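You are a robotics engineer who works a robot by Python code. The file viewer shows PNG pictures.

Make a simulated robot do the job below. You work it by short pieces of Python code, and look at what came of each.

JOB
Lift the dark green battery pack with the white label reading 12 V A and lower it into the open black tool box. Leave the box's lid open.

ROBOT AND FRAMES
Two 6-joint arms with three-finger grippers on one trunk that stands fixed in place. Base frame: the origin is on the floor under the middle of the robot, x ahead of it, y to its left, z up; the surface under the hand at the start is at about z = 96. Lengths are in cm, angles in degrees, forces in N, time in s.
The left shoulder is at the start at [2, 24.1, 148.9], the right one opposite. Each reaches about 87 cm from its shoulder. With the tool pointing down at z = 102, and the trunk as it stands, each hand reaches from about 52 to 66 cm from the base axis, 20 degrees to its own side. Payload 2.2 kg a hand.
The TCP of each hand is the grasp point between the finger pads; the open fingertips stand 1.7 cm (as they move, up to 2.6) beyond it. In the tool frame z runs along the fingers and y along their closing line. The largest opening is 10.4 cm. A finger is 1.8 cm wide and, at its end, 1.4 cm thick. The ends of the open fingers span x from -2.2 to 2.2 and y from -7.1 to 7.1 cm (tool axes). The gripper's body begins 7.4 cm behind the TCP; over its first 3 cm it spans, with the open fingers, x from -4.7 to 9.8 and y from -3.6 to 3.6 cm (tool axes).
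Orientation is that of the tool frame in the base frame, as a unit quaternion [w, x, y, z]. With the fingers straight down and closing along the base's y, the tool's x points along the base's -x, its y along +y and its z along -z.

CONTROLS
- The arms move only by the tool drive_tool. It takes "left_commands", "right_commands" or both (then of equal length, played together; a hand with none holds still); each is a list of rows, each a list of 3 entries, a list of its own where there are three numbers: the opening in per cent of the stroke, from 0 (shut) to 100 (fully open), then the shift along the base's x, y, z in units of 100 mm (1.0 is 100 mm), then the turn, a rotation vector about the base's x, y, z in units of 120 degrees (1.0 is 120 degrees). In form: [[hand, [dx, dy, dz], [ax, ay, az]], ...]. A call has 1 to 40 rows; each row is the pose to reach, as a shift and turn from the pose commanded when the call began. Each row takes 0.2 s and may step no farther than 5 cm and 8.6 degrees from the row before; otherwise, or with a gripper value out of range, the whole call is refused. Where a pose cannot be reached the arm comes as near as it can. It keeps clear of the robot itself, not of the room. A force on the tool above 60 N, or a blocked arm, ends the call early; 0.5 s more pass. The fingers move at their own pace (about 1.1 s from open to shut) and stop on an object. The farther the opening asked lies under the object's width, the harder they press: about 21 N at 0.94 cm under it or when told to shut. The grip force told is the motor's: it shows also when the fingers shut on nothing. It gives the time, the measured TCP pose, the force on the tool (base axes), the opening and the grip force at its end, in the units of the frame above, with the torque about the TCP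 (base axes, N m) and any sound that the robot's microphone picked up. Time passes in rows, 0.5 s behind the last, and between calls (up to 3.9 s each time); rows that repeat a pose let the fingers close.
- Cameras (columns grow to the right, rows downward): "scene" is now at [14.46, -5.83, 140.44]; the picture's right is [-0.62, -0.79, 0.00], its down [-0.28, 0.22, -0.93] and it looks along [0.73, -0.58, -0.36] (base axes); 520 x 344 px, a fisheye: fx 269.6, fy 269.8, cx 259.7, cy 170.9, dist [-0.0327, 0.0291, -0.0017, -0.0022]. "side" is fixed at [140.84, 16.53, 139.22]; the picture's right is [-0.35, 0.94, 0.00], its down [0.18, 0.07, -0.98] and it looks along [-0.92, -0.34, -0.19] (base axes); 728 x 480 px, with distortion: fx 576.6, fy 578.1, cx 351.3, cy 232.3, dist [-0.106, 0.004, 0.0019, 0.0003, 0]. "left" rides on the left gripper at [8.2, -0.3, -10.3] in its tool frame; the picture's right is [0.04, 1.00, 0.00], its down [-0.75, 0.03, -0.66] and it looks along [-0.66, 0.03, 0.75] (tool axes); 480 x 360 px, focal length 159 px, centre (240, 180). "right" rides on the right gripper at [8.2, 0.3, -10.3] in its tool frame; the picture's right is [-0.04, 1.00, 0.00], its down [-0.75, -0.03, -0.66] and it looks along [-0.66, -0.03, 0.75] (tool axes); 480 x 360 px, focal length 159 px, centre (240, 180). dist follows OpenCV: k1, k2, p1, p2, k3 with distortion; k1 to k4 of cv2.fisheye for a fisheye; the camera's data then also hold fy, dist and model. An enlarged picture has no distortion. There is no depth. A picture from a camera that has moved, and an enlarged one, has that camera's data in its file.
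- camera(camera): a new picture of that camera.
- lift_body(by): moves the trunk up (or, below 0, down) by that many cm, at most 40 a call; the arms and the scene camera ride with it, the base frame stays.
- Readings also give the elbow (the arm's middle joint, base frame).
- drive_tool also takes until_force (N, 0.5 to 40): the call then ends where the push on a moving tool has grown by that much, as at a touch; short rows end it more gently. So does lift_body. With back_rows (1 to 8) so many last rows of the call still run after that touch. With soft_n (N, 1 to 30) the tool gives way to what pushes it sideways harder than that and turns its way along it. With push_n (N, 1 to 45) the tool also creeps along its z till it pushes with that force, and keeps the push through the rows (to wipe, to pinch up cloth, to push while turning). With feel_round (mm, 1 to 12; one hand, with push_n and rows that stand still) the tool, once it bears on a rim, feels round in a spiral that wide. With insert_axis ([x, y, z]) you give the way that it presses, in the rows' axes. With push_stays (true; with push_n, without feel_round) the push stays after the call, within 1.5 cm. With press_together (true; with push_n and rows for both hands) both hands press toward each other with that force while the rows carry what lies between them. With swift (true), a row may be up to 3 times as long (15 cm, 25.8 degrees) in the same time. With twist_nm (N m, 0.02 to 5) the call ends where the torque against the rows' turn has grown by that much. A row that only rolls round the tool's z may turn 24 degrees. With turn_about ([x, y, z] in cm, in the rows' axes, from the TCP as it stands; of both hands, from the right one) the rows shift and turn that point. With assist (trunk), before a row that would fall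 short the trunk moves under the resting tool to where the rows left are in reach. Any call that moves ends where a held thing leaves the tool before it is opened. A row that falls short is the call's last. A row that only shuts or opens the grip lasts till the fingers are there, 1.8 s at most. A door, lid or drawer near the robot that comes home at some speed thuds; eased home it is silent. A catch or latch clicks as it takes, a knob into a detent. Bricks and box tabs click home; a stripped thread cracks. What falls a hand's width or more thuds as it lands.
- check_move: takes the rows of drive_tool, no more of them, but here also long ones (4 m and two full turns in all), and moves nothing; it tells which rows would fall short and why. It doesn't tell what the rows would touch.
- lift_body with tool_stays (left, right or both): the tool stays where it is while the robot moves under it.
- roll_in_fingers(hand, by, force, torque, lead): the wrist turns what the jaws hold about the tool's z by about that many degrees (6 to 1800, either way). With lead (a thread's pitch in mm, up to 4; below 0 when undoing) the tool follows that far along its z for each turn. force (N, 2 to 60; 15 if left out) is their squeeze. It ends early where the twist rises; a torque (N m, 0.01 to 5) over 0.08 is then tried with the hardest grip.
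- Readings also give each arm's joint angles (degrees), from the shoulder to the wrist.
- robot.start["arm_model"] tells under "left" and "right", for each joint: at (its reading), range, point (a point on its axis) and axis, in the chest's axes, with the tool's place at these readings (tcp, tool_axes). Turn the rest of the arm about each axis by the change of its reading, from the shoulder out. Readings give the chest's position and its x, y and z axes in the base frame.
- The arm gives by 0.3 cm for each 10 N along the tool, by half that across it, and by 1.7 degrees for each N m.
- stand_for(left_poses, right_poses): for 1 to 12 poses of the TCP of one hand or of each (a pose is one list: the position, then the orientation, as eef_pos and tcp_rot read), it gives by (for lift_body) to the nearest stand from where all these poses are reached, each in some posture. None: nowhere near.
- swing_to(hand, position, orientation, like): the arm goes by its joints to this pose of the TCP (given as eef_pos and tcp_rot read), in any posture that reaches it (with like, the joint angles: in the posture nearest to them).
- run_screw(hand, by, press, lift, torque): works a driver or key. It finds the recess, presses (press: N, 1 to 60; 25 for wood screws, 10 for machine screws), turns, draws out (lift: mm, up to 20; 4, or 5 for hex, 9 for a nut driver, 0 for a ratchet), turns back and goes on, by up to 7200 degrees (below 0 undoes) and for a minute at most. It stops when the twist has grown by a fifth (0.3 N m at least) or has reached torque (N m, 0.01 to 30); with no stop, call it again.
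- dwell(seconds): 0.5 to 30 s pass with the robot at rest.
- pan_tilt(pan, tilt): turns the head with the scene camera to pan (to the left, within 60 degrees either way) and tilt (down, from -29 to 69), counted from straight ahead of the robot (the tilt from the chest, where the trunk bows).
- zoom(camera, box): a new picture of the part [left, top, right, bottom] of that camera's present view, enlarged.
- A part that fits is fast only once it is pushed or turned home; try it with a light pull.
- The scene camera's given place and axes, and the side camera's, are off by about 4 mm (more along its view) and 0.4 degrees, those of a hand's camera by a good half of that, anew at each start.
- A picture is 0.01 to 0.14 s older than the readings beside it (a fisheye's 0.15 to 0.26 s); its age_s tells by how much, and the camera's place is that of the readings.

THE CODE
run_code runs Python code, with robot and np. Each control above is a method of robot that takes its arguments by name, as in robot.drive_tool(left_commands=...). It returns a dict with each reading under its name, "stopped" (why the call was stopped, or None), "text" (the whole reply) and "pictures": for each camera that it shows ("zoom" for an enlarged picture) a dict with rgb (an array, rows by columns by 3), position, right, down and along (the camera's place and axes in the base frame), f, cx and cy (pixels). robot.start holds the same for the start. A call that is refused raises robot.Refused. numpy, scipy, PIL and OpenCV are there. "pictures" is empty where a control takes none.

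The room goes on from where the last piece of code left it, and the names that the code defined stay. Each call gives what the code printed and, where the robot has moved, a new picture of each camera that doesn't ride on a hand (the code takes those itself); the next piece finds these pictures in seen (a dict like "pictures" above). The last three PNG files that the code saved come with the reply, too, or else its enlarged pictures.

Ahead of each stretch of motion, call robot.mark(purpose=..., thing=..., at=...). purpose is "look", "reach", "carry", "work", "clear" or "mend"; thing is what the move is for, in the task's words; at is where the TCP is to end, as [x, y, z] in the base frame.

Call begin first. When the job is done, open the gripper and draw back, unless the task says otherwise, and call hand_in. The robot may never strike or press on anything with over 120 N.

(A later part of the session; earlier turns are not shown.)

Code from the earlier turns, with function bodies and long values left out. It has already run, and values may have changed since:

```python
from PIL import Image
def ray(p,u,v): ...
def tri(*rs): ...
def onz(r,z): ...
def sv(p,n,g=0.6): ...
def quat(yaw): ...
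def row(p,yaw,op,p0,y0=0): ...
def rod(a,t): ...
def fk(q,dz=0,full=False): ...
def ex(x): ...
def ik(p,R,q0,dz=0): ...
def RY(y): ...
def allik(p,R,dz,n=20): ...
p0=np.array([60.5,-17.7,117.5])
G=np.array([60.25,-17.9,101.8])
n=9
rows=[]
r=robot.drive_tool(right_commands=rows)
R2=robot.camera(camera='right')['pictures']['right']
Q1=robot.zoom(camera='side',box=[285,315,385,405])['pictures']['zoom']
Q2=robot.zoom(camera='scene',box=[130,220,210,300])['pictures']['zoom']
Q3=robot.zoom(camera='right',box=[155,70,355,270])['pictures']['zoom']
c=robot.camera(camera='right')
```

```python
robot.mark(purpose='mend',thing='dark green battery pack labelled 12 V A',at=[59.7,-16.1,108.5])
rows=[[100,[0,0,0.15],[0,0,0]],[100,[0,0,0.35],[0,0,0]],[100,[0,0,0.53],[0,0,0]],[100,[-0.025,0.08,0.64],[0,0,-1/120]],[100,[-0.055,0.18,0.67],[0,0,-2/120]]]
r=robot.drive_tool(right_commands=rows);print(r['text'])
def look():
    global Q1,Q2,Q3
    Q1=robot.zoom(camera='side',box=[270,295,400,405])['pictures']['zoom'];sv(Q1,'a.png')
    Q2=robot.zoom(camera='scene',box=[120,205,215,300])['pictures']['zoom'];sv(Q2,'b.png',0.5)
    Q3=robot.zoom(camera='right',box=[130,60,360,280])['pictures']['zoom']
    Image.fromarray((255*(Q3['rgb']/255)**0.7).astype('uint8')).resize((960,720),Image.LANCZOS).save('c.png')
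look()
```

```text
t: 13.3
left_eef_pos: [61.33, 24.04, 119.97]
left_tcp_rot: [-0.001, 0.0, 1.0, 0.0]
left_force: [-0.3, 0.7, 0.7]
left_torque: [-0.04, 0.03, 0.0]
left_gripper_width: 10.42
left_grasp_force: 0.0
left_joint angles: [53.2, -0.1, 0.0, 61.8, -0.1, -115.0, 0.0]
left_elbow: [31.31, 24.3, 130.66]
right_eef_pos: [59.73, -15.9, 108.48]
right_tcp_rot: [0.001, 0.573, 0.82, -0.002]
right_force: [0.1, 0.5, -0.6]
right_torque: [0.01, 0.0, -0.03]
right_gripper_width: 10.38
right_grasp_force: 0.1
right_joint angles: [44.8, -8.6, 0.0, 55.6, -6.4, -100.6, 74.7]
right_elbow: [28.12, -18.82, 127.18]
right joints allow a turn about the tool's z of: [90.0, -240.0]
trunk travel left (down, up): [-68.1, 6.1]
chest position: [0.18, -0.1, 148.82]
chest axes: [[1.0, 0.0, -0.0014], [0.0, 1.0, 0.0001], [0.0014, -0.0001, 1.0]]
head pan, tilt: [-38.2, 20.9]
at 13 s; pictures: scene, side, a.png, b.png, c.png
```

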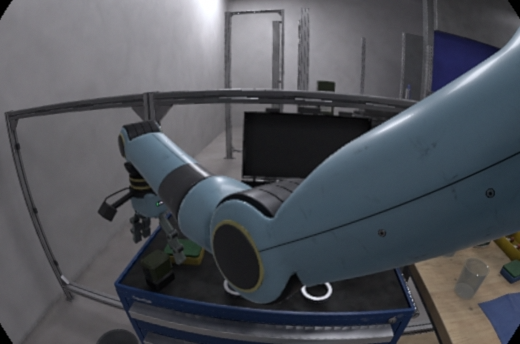

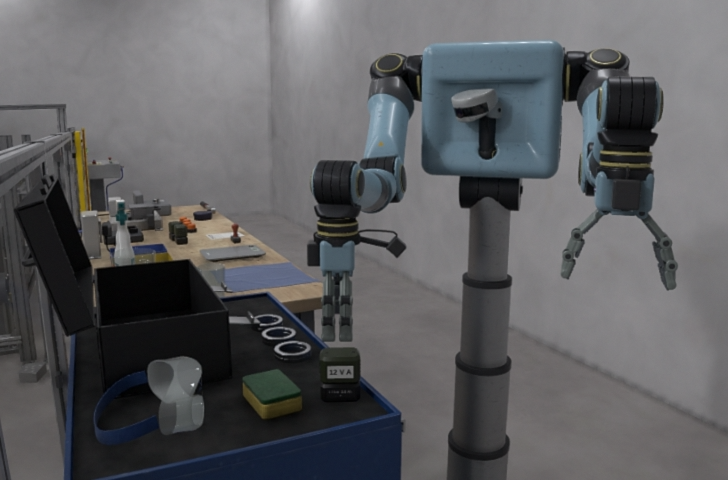

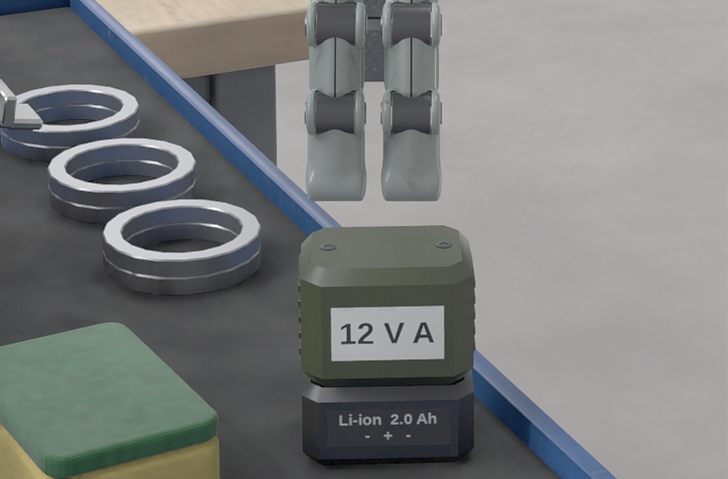

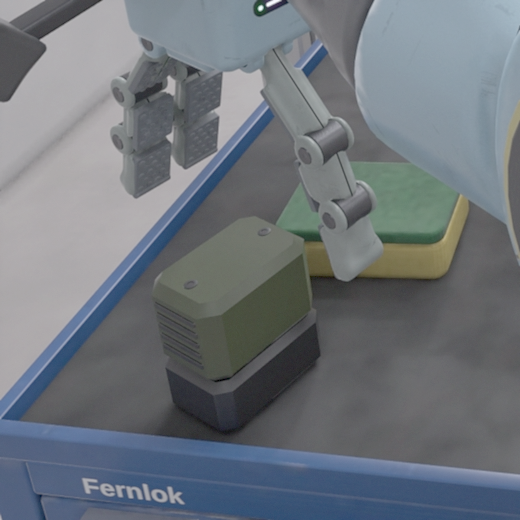

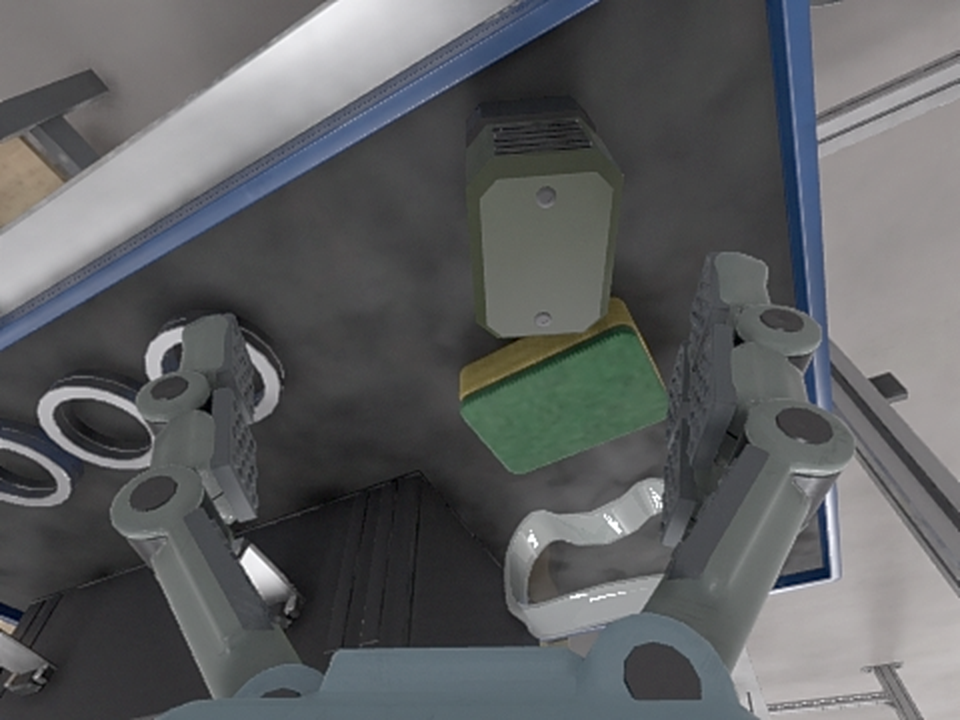

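```python
a1=tri(ray(Q1,443,244),ray(Q2,190,284));a2=tri(ray(Q1,327,247),ray(Q2,264,232));print(a1,a2)
b1=onz(ray(Q3,546/2,196/2),103.7);b2=onz(ray(Q3,543/2,319/2),103.7);print(b1,b2)
for u,v in ((a1[0],a2[0]),(b1,b2)):
    d=u-v;print((u+v)/2,np.degrees(np.arctan2(-d[0],d[1])))
print(tri(ray(Q1,443,244),ray(Q2,190,284),ray(Q3,546/2,196/2)),tri(ray(Q1,327,247),ray(Q2,264,232),ray(Q3,543/2,319/2)))
# fingertip check
print('tip',tri(ray(Q1,411,200),ray(Q2,146,186)))
p=np.array(r['right_eef_pos']);Rr=RY(-70);print(p+Rr@[1.3,6.3,1.7])
print({k:v for k,v in Q3.items() if k!='rgb'})
```

```text
(array([ 61.61, -12.42, 103.75]), [0.12, 0.12]) (array([ 63.2 , -16.29, 103.7 ]), [0.12, 0.12])
[ 61.02 -12.91 103.7 ] [ 62.62 -16.79 103.7 ]
[ 62.405 -14.355 103.725] 22.335442565303946
[ 61.82 -14.85 103.7 ] 22.4098373714932
(array([ 61.21, -12.6 , 103.78]), [0.29, 0.29, 0.35]) (array([ 62.8 , -16.46, 103.76]), [0.29, 0.28, 0.35])
tip (array([ 65.67, -12.06, 106.99]), [0.07, 0.07])
[ 65.20543732 -12.52367269 106.78      ]
{'position': array([ 57.06,  -8.28, 118.66]), 'right': array([ 0.9517,  0.307 , -0.0012]), 'down': array([ 0.2314, -0.7147,  0.66  ]), 'along': array([ 0.2017, -0.6284, -0.7512]), 'f': 260.5, 'cx': 231.8, 'cy': 196.4, 'age_s': 0.035}
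at 13 s; pictures: none, as the robot has not moved
```

```python
cur=np.array([59.7,-16.1,108.5]);G=np.array([61.85,-14.85,101.0])
robot.mark(purpose='reach',thing='dark green battery pack labelled 12 V A',at=G.tolist())
d=G-cur
rows=[[100,[float(d[0]*a/10),float(d[1]*a/10),float(d[2]*b/10)],[0,0,float(2.3*a/120)]] for a,b in [(0.25,0.03),(0.6,0.12),(0.88,0.28),(1,0.48),(1,0.68),(1,0.85),(1,0.96),(1,1)]]
r=robot.drive_tool(right_commands=rows)
def show(r): print({k:r[k] for k in r if k.startswith('right') or k in('t','stopped')},[l for l in r['text'].split('\n') if 'sound' in l or 'hear' in l])
show(r);look()
```

```text
{'stopped': None, 't': 15.2, 'right_eef_pos': [61.83, -14.99, 100.98], 'right_tcp_rot': [-0.001, 0.558, 0.83, 0.0], 'right_force': [1.0, 0.2, 0.0], 'right_torque': [0.04, 0.0, 0.0], 'right_gripper_width': 10.38, 'right_grasp_force': 0.0, 'right_joint angles': [56.6, -8.0, 0.0, 19.4, -4.5, -76.3, 75.6], 'right_elbow': [31.84, -19.22, 132.8], "right joints allow a turn about the tool's z of": [90.0, -240.0]} []
at 15 s; pictures: scene, side, a.png, b.png, c.png
```

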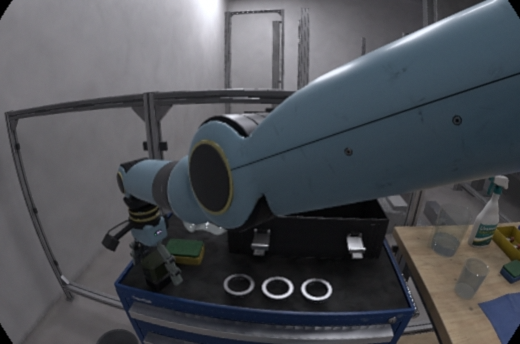

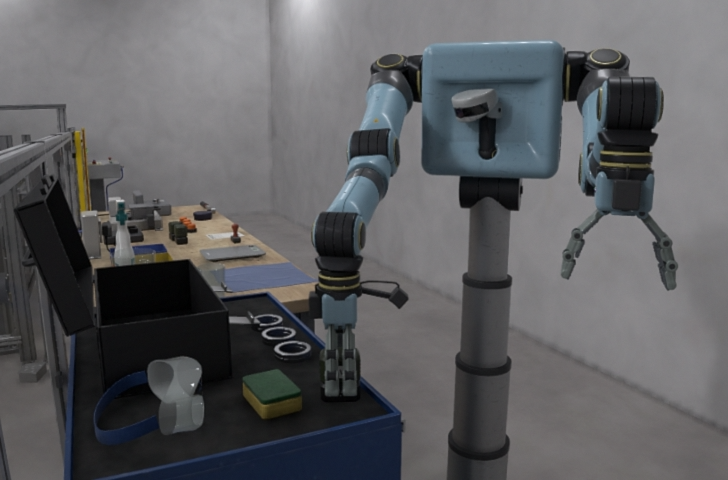

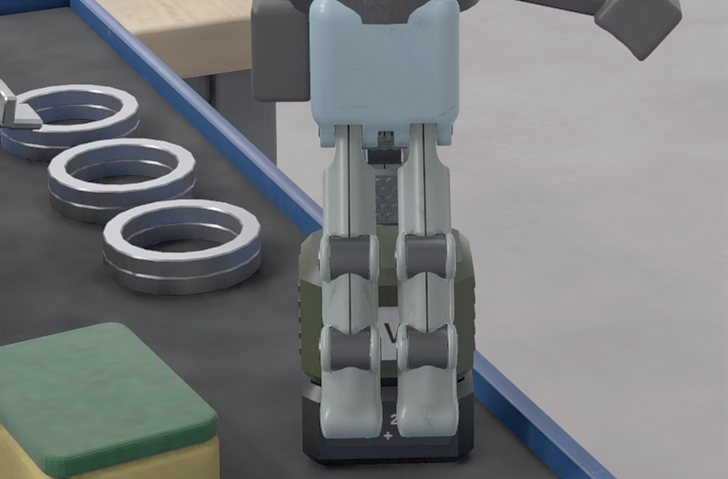

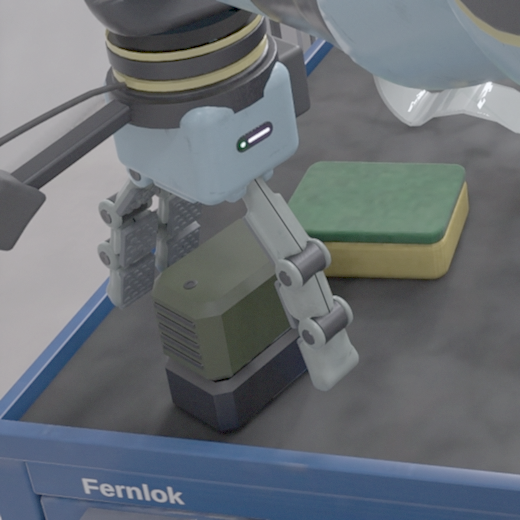

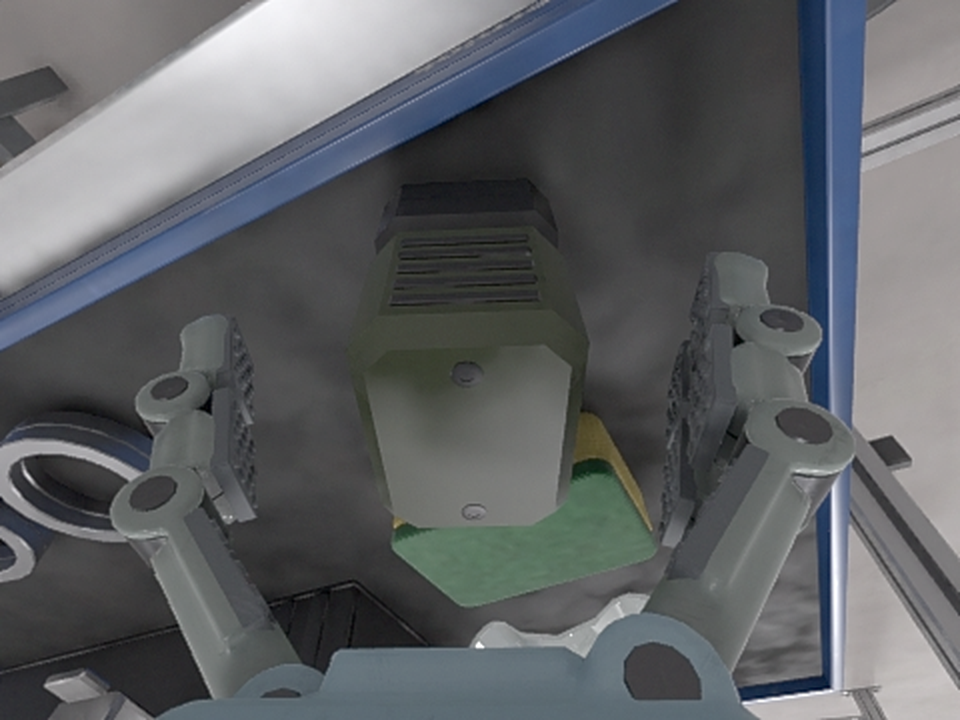

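```python
r=robot.drive_tool(right_commands=[[25,[0,0,0],[0,0,0]]])
show(r);look()
```

```text
{'stopped': None, 't': 16.6, 'right_eef_pos': [61.84, -14.98, 101.0], 'right_tcp_rot': [-0.002, 0.557, 0.83, -0.001], 'right_force': [0.4, 0.3, 0.1], 'right_mean force': [0.12, 0.27, -0.11], 'right_torque': [-0.01, -0.01, -0.02], 'right_gripper_width': 4.55, 'right_grasp_force': 20.9, 'right_joint angles': [57.0, -8.0, 0.0, 18.7, -4.4, -76.0, 75.7], 'right_elbow': [32.41, -18.99, 132.81], "right joints allow a turn about the tool's z of": [90.0, -240.0]} []
at 17 s; pictures: scene, side, a.png, b.png, c.png
```

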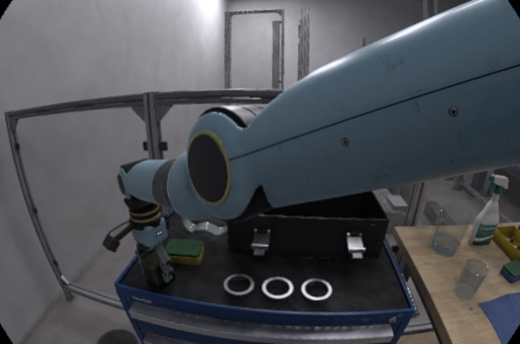

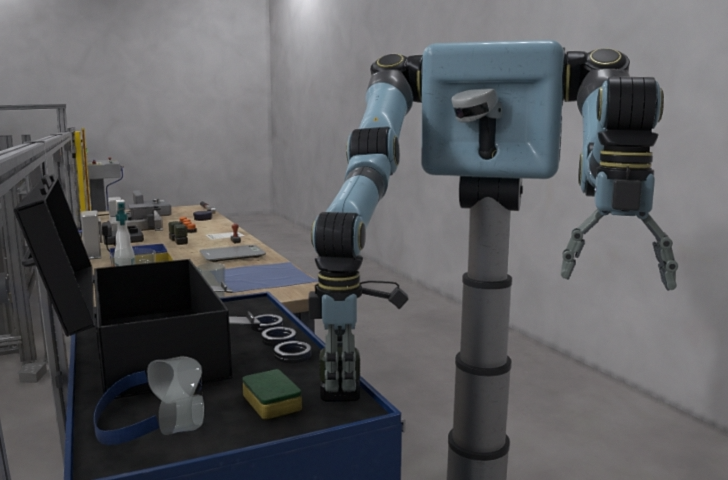

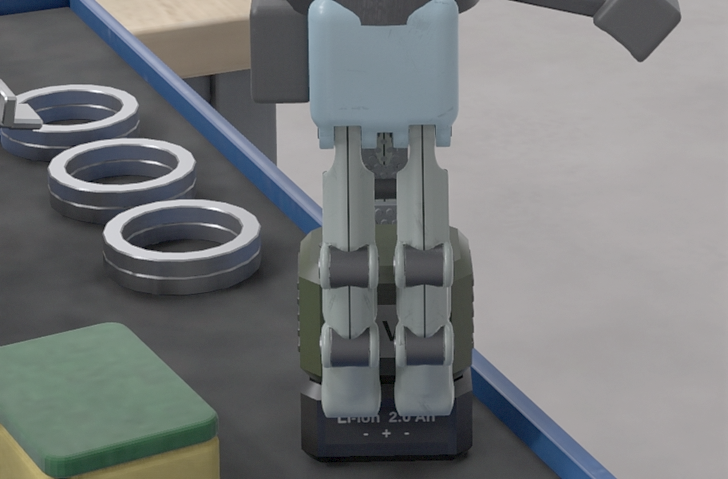

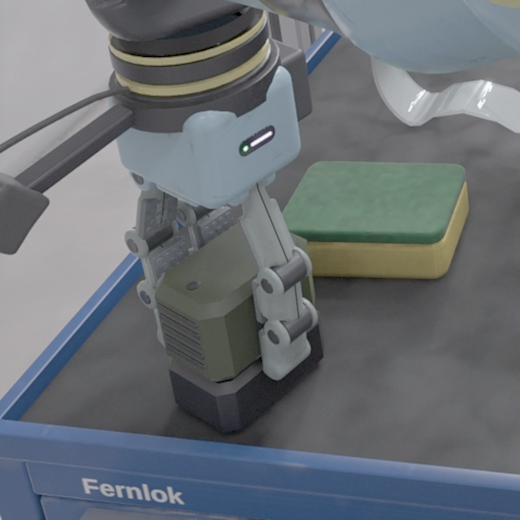

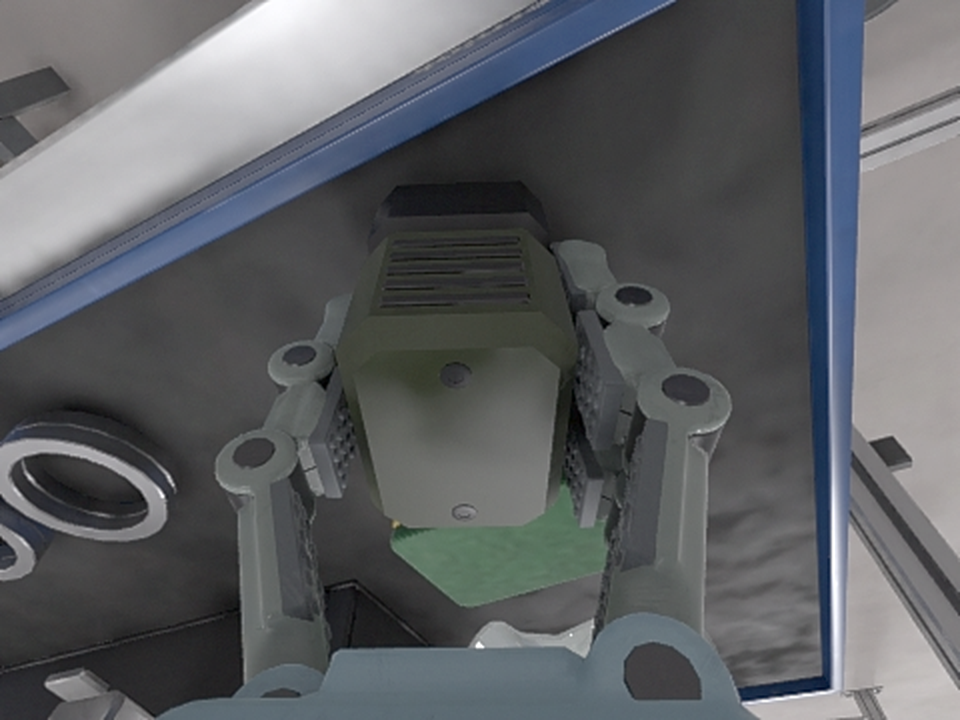

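```python
from scipy.interpolate import BSpline
T=np.array([52,-57,112.])
cp=np.array([G,G+[0,0,6],[61.3,-16,115.5],[60,-24,118],[57.5,-40,118],[53,-54.5,118],[52,-57,116],T])
k=3;kn=np.r_[[0]*k,np.linspace(0,1,len(cp)-k+1),[1]*k];sp=BSpline(kn,cp,k)
uu=np.linspace(0,1,500);pp=sp(uu);L=np.r_[0,np.cumsum(np.linalg.norm(np.diff(pp,axis=0),axis=1))]
n=24;rows=[];qq=r['right_joint angles']
for i in range(1,n+1):
    s=0.5-0.5*np.cos(np.pi*i/n);p=sp(np.interp(s*L[-1],L,uu))
    w=np.clip((i-5)/(n-6),0,1);w=0.5-0.5*np.cos(np.pi*w);yw=(-135+67.7)*w
    rows.append([25,[float(x) for x in (p-G)/10],[0,0,float(yw/120)]])
    qq,e=ik(p,RY(-67.7+yw),qq)
    print(p.round(1),round(yw),qq.round(0),round(e,2))
ck=robot.check_move(right_commands=rows+[[25,[float(x) for x in (np.array([52,-57,100.6])-G)/10],rows[-1][2]]])['text'];print(ck)
if 'every row is in reach' in ck:
    robot.mark(purpose='carry',thing='dark green battery pack labelled 12 V A, into the open black tool box',at=[52,-57,101.3])
    r=robot.drive_tool(right_commands=rows);show(r)
    R3=robot.camera(camera='right')['pictures']['right']
    Image.fromarray((255*(R3['rgb']/255)**0.55).astype('uint8')).resize((960,720)).save('a.png')
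    sv(robot.zoom(camera='side',box=[0,170,330,420])['pictures']['zoom'],'b.png')
```

```text
[ 61.8 -14.9 101.3] 0 [ 56.  -8.   0.  21.  -5. -77.  76.] 0.0
[ 61.8 -14.9 102. ] 0 [ 54.  -8.   0.  26.  -5. -80.  75.] 0.0
[ 61.8 -14.9 103.2] 0 [ 53.  -8.   0.  31.  -5. -84.  75.] 0.0
[ 61.8 -15.  105. ] 0 [ 51.  -9.   0.  37.  -5. -88.  75.] 0.0
[ 61.7 -15.1 107.1] 0 [ 50.  -9.   0.  42.  -6. -93.  74.] 0.0
[ 61.6 -15.5 109.6] -1 [ 50.  -9.   0.  48.  -6. -98.  74.] 0.0
[ 61.4 -16.3 112.4] -2 [  50.   -8.    0.   53.   -5. -103.   75.] 0.0
[ 61. -18. 115.] -5 [  50.   -7.    0.   58.   -4. -108.   76.] 0.0
[ 60.5 -21.  116.7] -8 [  49.   -4.    0.   63.   -3. -112.   77.] 0.0
[ 59.9 -24.5 117.5] -12 [  49.    0.    0.   66.    0. -114.   80.] 0.0
[ 59.3 -28.2 117.8] -17 [  48.    5.    0.   67.    4. -115.   83.] 0.2
[ 58.7 -32.  117.9] -22 [  47.    9.    0.   68.    7. -115.   86.] 0.38
[ 58.  -35.8 118. ] -28 [  47.   14.    0.   69.   11. -115.   90.] 0.32
[ 57.2 -39.5 118. ] -34 [  46.   18.    0.   68.   14. -115.   94.] 0.08
[ 56.4 -43.1 118. ] -39 [  46.   23.    0.   68.   17. -114.   98.] 0.0
[ 55.4 -46.4 118. ] -45 [  45.   26.    0.   66.   20. -113.  102.] 0.0
[ 54.5 -49.5 117.8] -50 [  45.   30.    0.   65.   23. -112.  105.] 0.0
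[ 53.7 -52.2 117.6] -55 [  44.   33.    0.   63.   24. -110.  108.] 0.0
[ 52.9 -54.6 117. ] -59 [  44.   35.    0.   60.   26. -108.  110.] 0.0
[ 52.3 -56.2 115.8] -63 [  44.   37.    0.   58.   27. -106.  111.] 0.0
[ 52.1 -56.8 114.2] -65 [  43.   37.    0.   56.   27. -103.  113.] 0.0
[ 52. -57. 113.] -67 [  42.   36.    0.   54.   27. -102.  114.] 0.0
[ 52.  -57.  112.3] -67 [  42.   36.    0.   54.   26. -101.  114.] 0.0
[ 52. -57. 112.] -67 [  42.   36.    0.   53.   26. -100.  114.] 0.0
right hand would fall short: row 12, 13 (row 12: joint 5 at its end (1 is at the shoulder); short by 2.0 cm and 3.0 degrees; another posture of the arm reaches the last pose; with assist the robot looks for a place from which the rows are in reach)
at 17 s; pictures: scene, side
```

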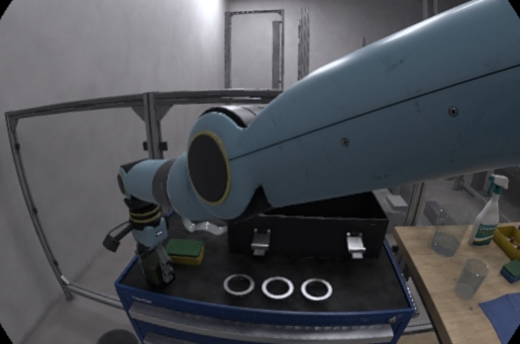

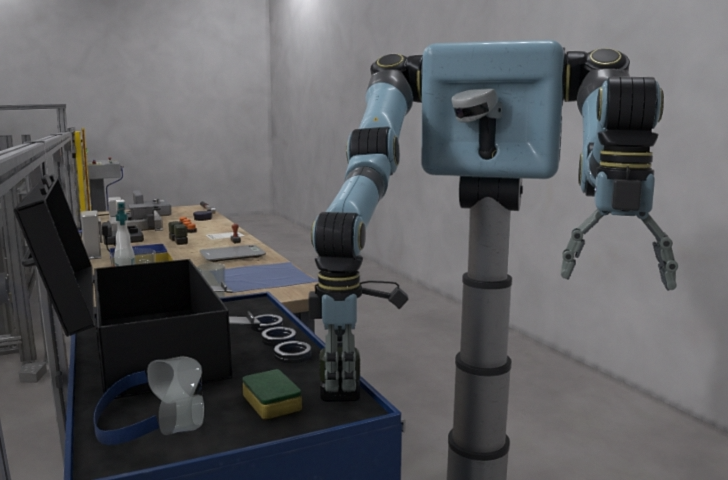

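```python
cp=np.array([G,G+[0,0,6],[61.9,-16,115.5],[62.7,-24,117.7],[61,-41,117.7],[54,-54.5,117.7],[52,-57,116],T])
sp=BSpline(kn,cp,k)
pp=sp(uu);L=np.r_[0,np.cumsum(np.linalg.norm(np.diff(pp,axis=0),axis=1))]
n=24;rows=[];qq=r['right_joint angles'];mx=0
for i in range(1,n+1):
    s=0.5-0.5*np.cos(np.pi*i/n);p=sp(np.interp(s*L[-1],L,uu))
    w=np.clip((i-5)/(n-6),0,1);w=0.5-0.5*np.cos(np.pi*w);yw=(-135+67.7)*w
    rows.append([25,[float(x) for x in (p-G)/10],[0,0,float(yw/120)]])
    qq,e=ik(p,RY(-67.7+yw),qq);mx=max(mx,abs(qq[5]))
print(mx)
ck=robot.check_move(right_commands=rows+[[25,[float(x) for x in (np.array([52,-57,100.6])-G)/10],rows[-1][2]]])['text'];print(ck)
if 'every row is in reach' in ck:
    robot.mark(purpose='carry',thing='dark green battery pack labelled 12 V A, into the open black tool box',at=[52,-57,101.3])
    r=robot.drive_tool(right_commands=rows);show(r)
    R3=robot.camera(camera='right')['pictures']['right']
    Image.fromarray((255*(R3['rgb']/255)**0.55).astype('uint8')).resize((960,720)).save('a.png')
    sv(robot.zoom(camera='side',box=[0,170,330,420])['pictures']['zoom'],'b.png')
```

```text
109.9003521074597
every row is in reach
{'stopped': None, 't': 21.9, 'right_eef_pos': [52.09, -56.93, 112.07], 'right_tcp_rot': [0.001, 0.924, 0.382, 0.0], 'right_force': [1.1, -0.2, -3.7], 'right_torque': [-0.03, -0.03, -0.01], 'right_gripper_width': 4.55, 'right_grasp_force': 20.9, 'right_joint angles': [42.3, 36.0, 0.0, 53.0, 26.1, -100.1, 113.9], 'right_elbow': [23.03, -44.13, 130.31], "right joints allow a turn about the tool's z of": [50.0, -280.0]} []
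at 22 s; pictures: scene, side, a.png, b.png
```

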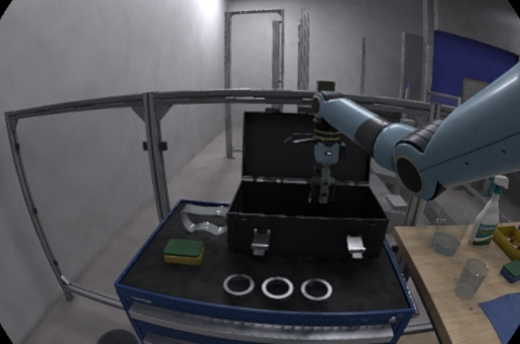

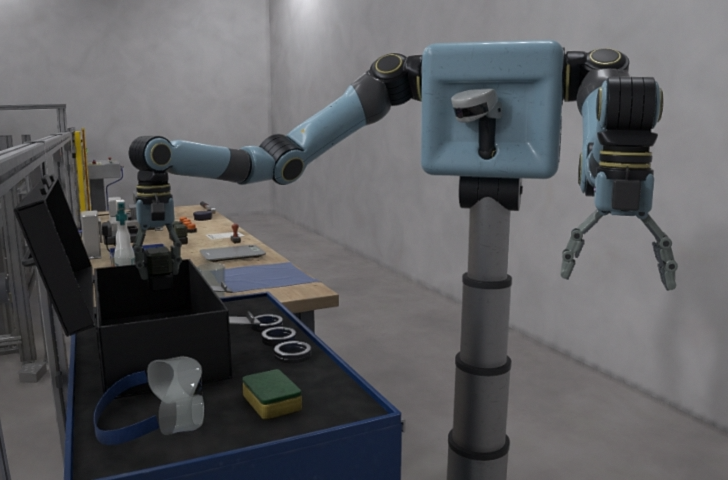

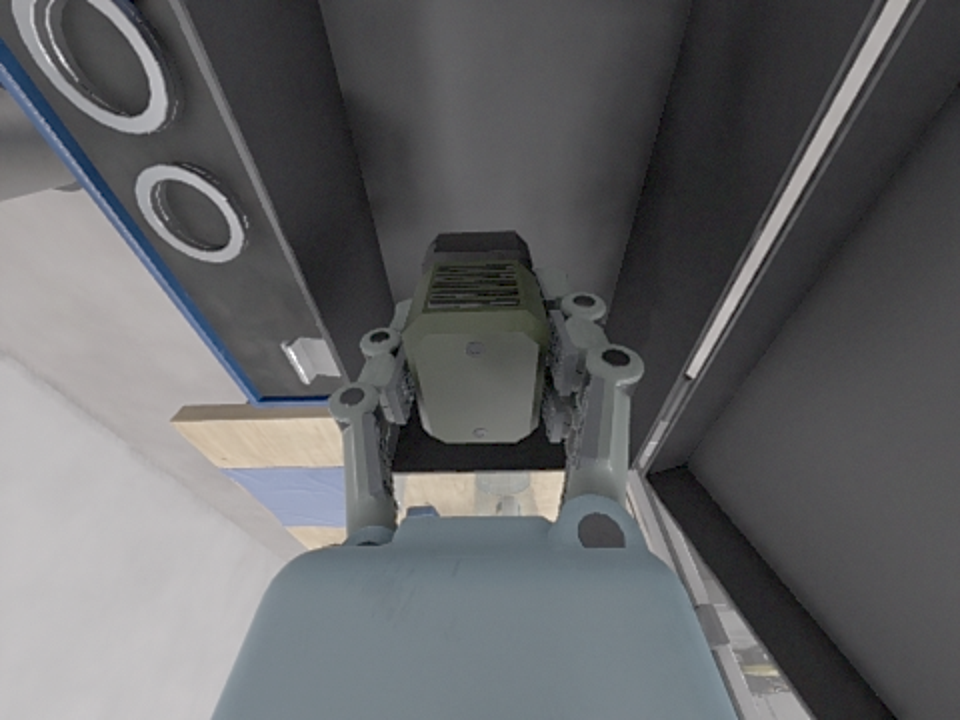

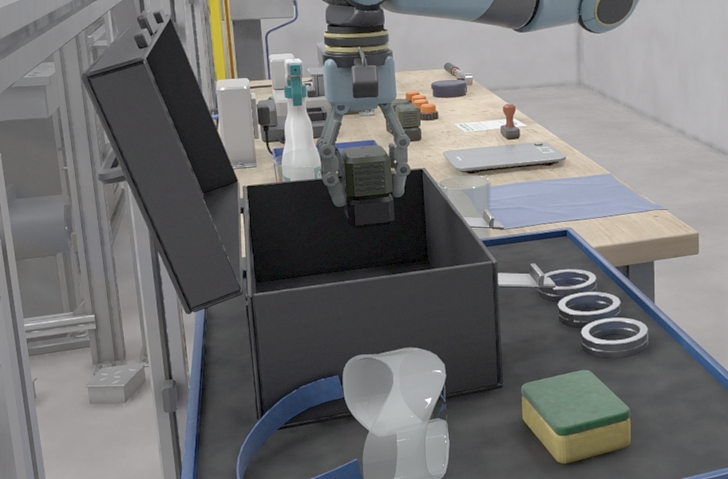

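```python
nn=np.array([0.705,-0.709,0])
w=(onz(ray(R3,692/2,0),96.4)-onz(ray(R3,320/2,0),96.4))@nn;print('floor width if z=96.4:',w)
assert 18.5<w<21
n=6
rows=[[25,[0,0,float(-0.88*(0.5-0.5*np.cos(np.pi*i/n)))],[0,0,0]] for i in range(1,n+1)]
r=robot.drive_tool(right_commands=rows);show(r)
if r['stopped'] is None and r['right_force'][2]<0:
    r=robot.drive_tool(right_commands=[[25,[0,0,-0.035*i],[0,0,0]] for i in range(1,9)],until_force=4);show(r)
R4=robot.camera(camera='right')['pictures']['right']
Image.fromarray((255*(R4['rgb']/255)**0.55).astype('uint8')).resize((960,720)).save('a.png')
```

```text
floor width if z=96.4: 20.07403
{'stopped': None, 't': 23.4, 'right_eef_pos': [51.92, -56.93, 103.13], 'right_tcp_rot': [0.0, 0.924, 0.382, -0.001], 'right_force': [-0.1, -0.3, -2.7], 'right_torque': [0.02, 0.02, 0.02], 'right_gripper_width': 4.55, 'right_grasp_force': 20.6, 'right_joint angles': [43.2, 32.2, 0.0, 37.2, 22.9, -85.5, 109.8], 'right_elbow': [24.13, -42.65, 129.66], "right joints allow a turn about the tool's z of": [60.0, -280.0]} []
{'stopped': "stopped in row 8 (right hand): the force on the tool changed by as much as was asked; the commanded pose now lies on the row's line, as far along as the tool got", 't': 25.4, 'right_eef_pos': [52.07, -56.98, 101.31], 'right_tcp_rot': [0.0, 0.924, 0.382, 0.0], 'right_force': [0.3, -0.6, -2.0], 'right_torque': [0.01, -0.01, 0.01], 'right_gripper_width': 4.55, 'right_grasp_force': 20.9, 'right_joint angles': [45.3, 31.3, 0.0, 30.4, 21.7, -80.8, 108.0], 'right_elbow': [24.98, -42.08, 130.63], "right joints allow a turn about the tool's z of": [60.0, -280.0]} []
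at 25 s; pictures: scene, side, a.png
```

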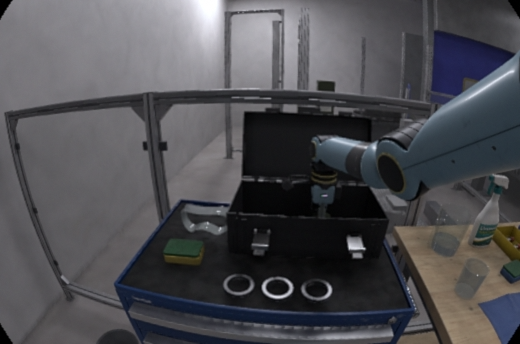

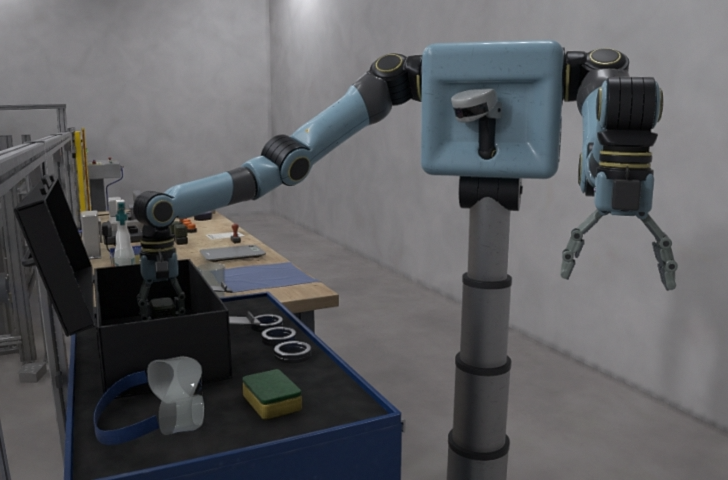

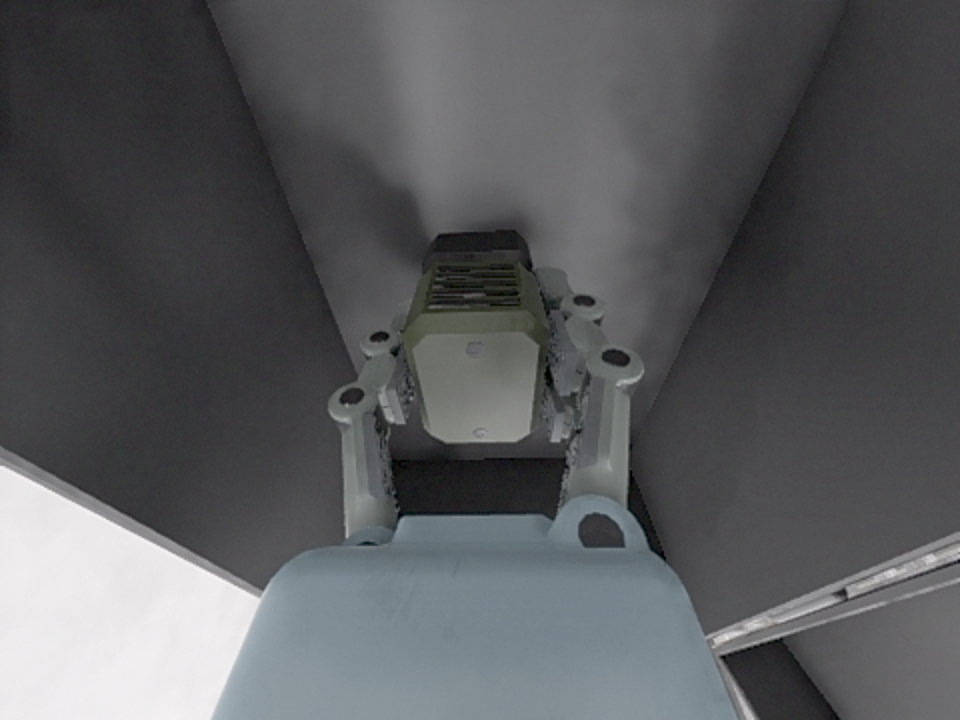

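```python
robot.mark(purpose='clear',thing='dark green battery pack labelled 12 V A',at=[52,-57,120])
n=9
up=[[82,[0,0,float(1.87*(0.5-0.5*np.cos(np.pi*i/n)))],[0,0,0]] for i in range(1,n+1)]
print(robot.check_move(right_commands=up)['text'])
r=robot.drive_tool(right_commands=[[82,[0,0,0],[0,0,0]]]);show(r)
if r['right_gripper_width']>8 and np.linalg.norm(r['right_force'])<4:
    r=robot.drive_tool(right_commands=up);show(r)
R5=robot.camera(camera='right')['pictures']['right']
Image.fromarray((255*(R5['rgb']/255)**0.55).astype('uint8')).resize((960,720)).save('a.png')
sv(robot.zoom(camera='side',box=[0,170,330,420])['pictures']['zoom'],'b.png')
sv(robot.zoom(camera='scene',box=[200,90,420,290])['pictures']['zoom'],'c.png')
```

```text
every row is in reach
{'stopped': None, 't': 26.2, 'right_eef_pos': [52.04, -57.03, 101.3], 'right_tcp_rot': [0.0, 0.924, 0.382, 0.0], 'right_force': [-0.2, 0.8, 0.0], 'right_mean force': [-0.37, -0.33, -0.38], 'right_torque': [0.03, 0.0, -0.02], 'right_gripper_width': 8.51, 'right_grasp_force': 0.2, 'right_joint angles': [45.4, 31.3, 0.0, 30.4, 21.7, -80.8, 108.0], 'right_elbow': [24.98, -42.08, 130.63], "right joints allow a turn about the tool's z of": [60.0, -280.0]} []
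{'stopped': None, 't': 28.6, 'right_eef_pos': [52.17, -57.05, 120.09], 'right_tcp_rot': [0.0, 0.924, 0.382, 0.0], 'right_force': [0.1, -1.2, -0.6], 'right_torque': [0.03, 0.01, 0.01], 'right_gripper_width': 8.51, 'right_grasp_force': 0.1, 'right_joint angles': [46.7, 38.3, 0.0, 59.6, 27.1, -110.7, 115.4], 'right_elbow': [23.55, -45.35, 132.43], "right joints allow a turn about the tool's z of": [50.0, -280.0]} []
at 29 s; pictures: scene, side, a.png, b.png, c.png
```

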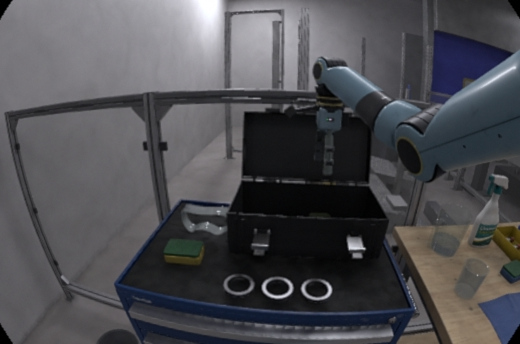

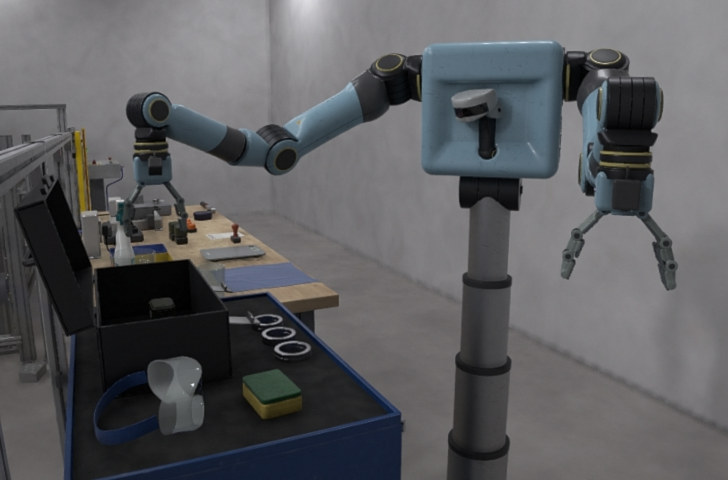

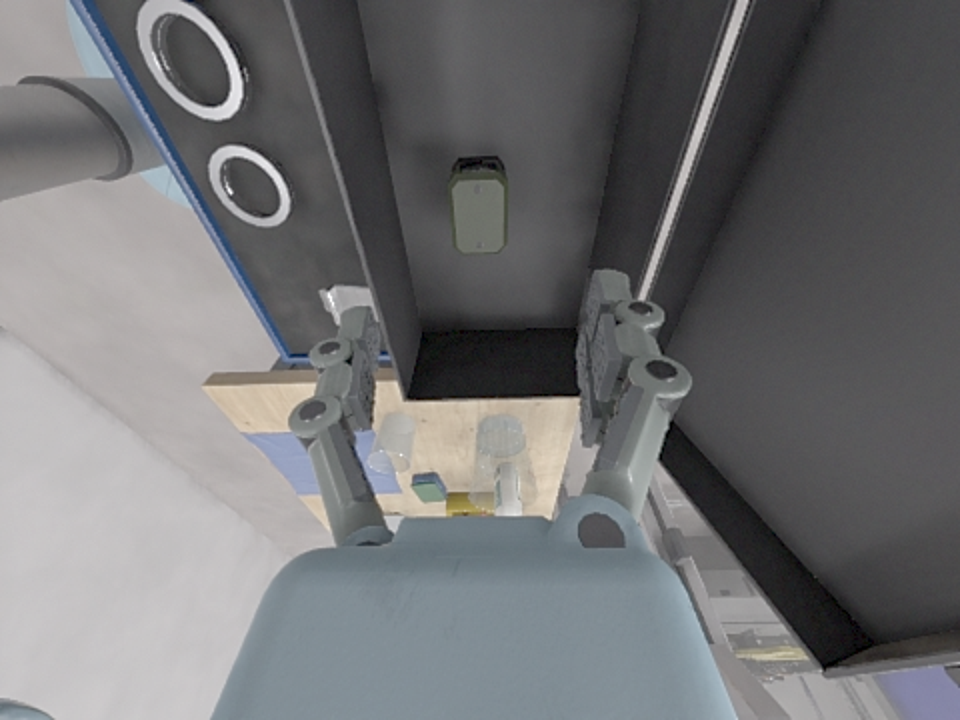

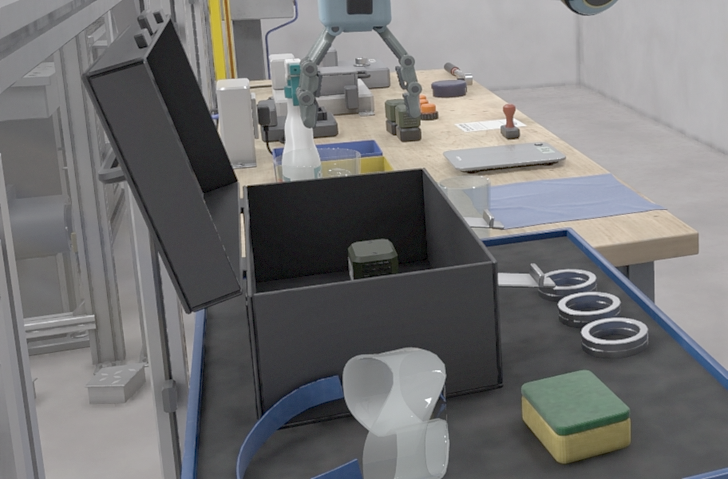

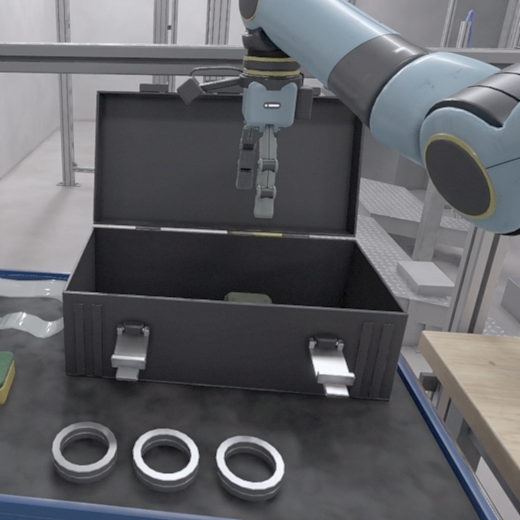

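Request:
hand_in()

```text
Handed in.
```

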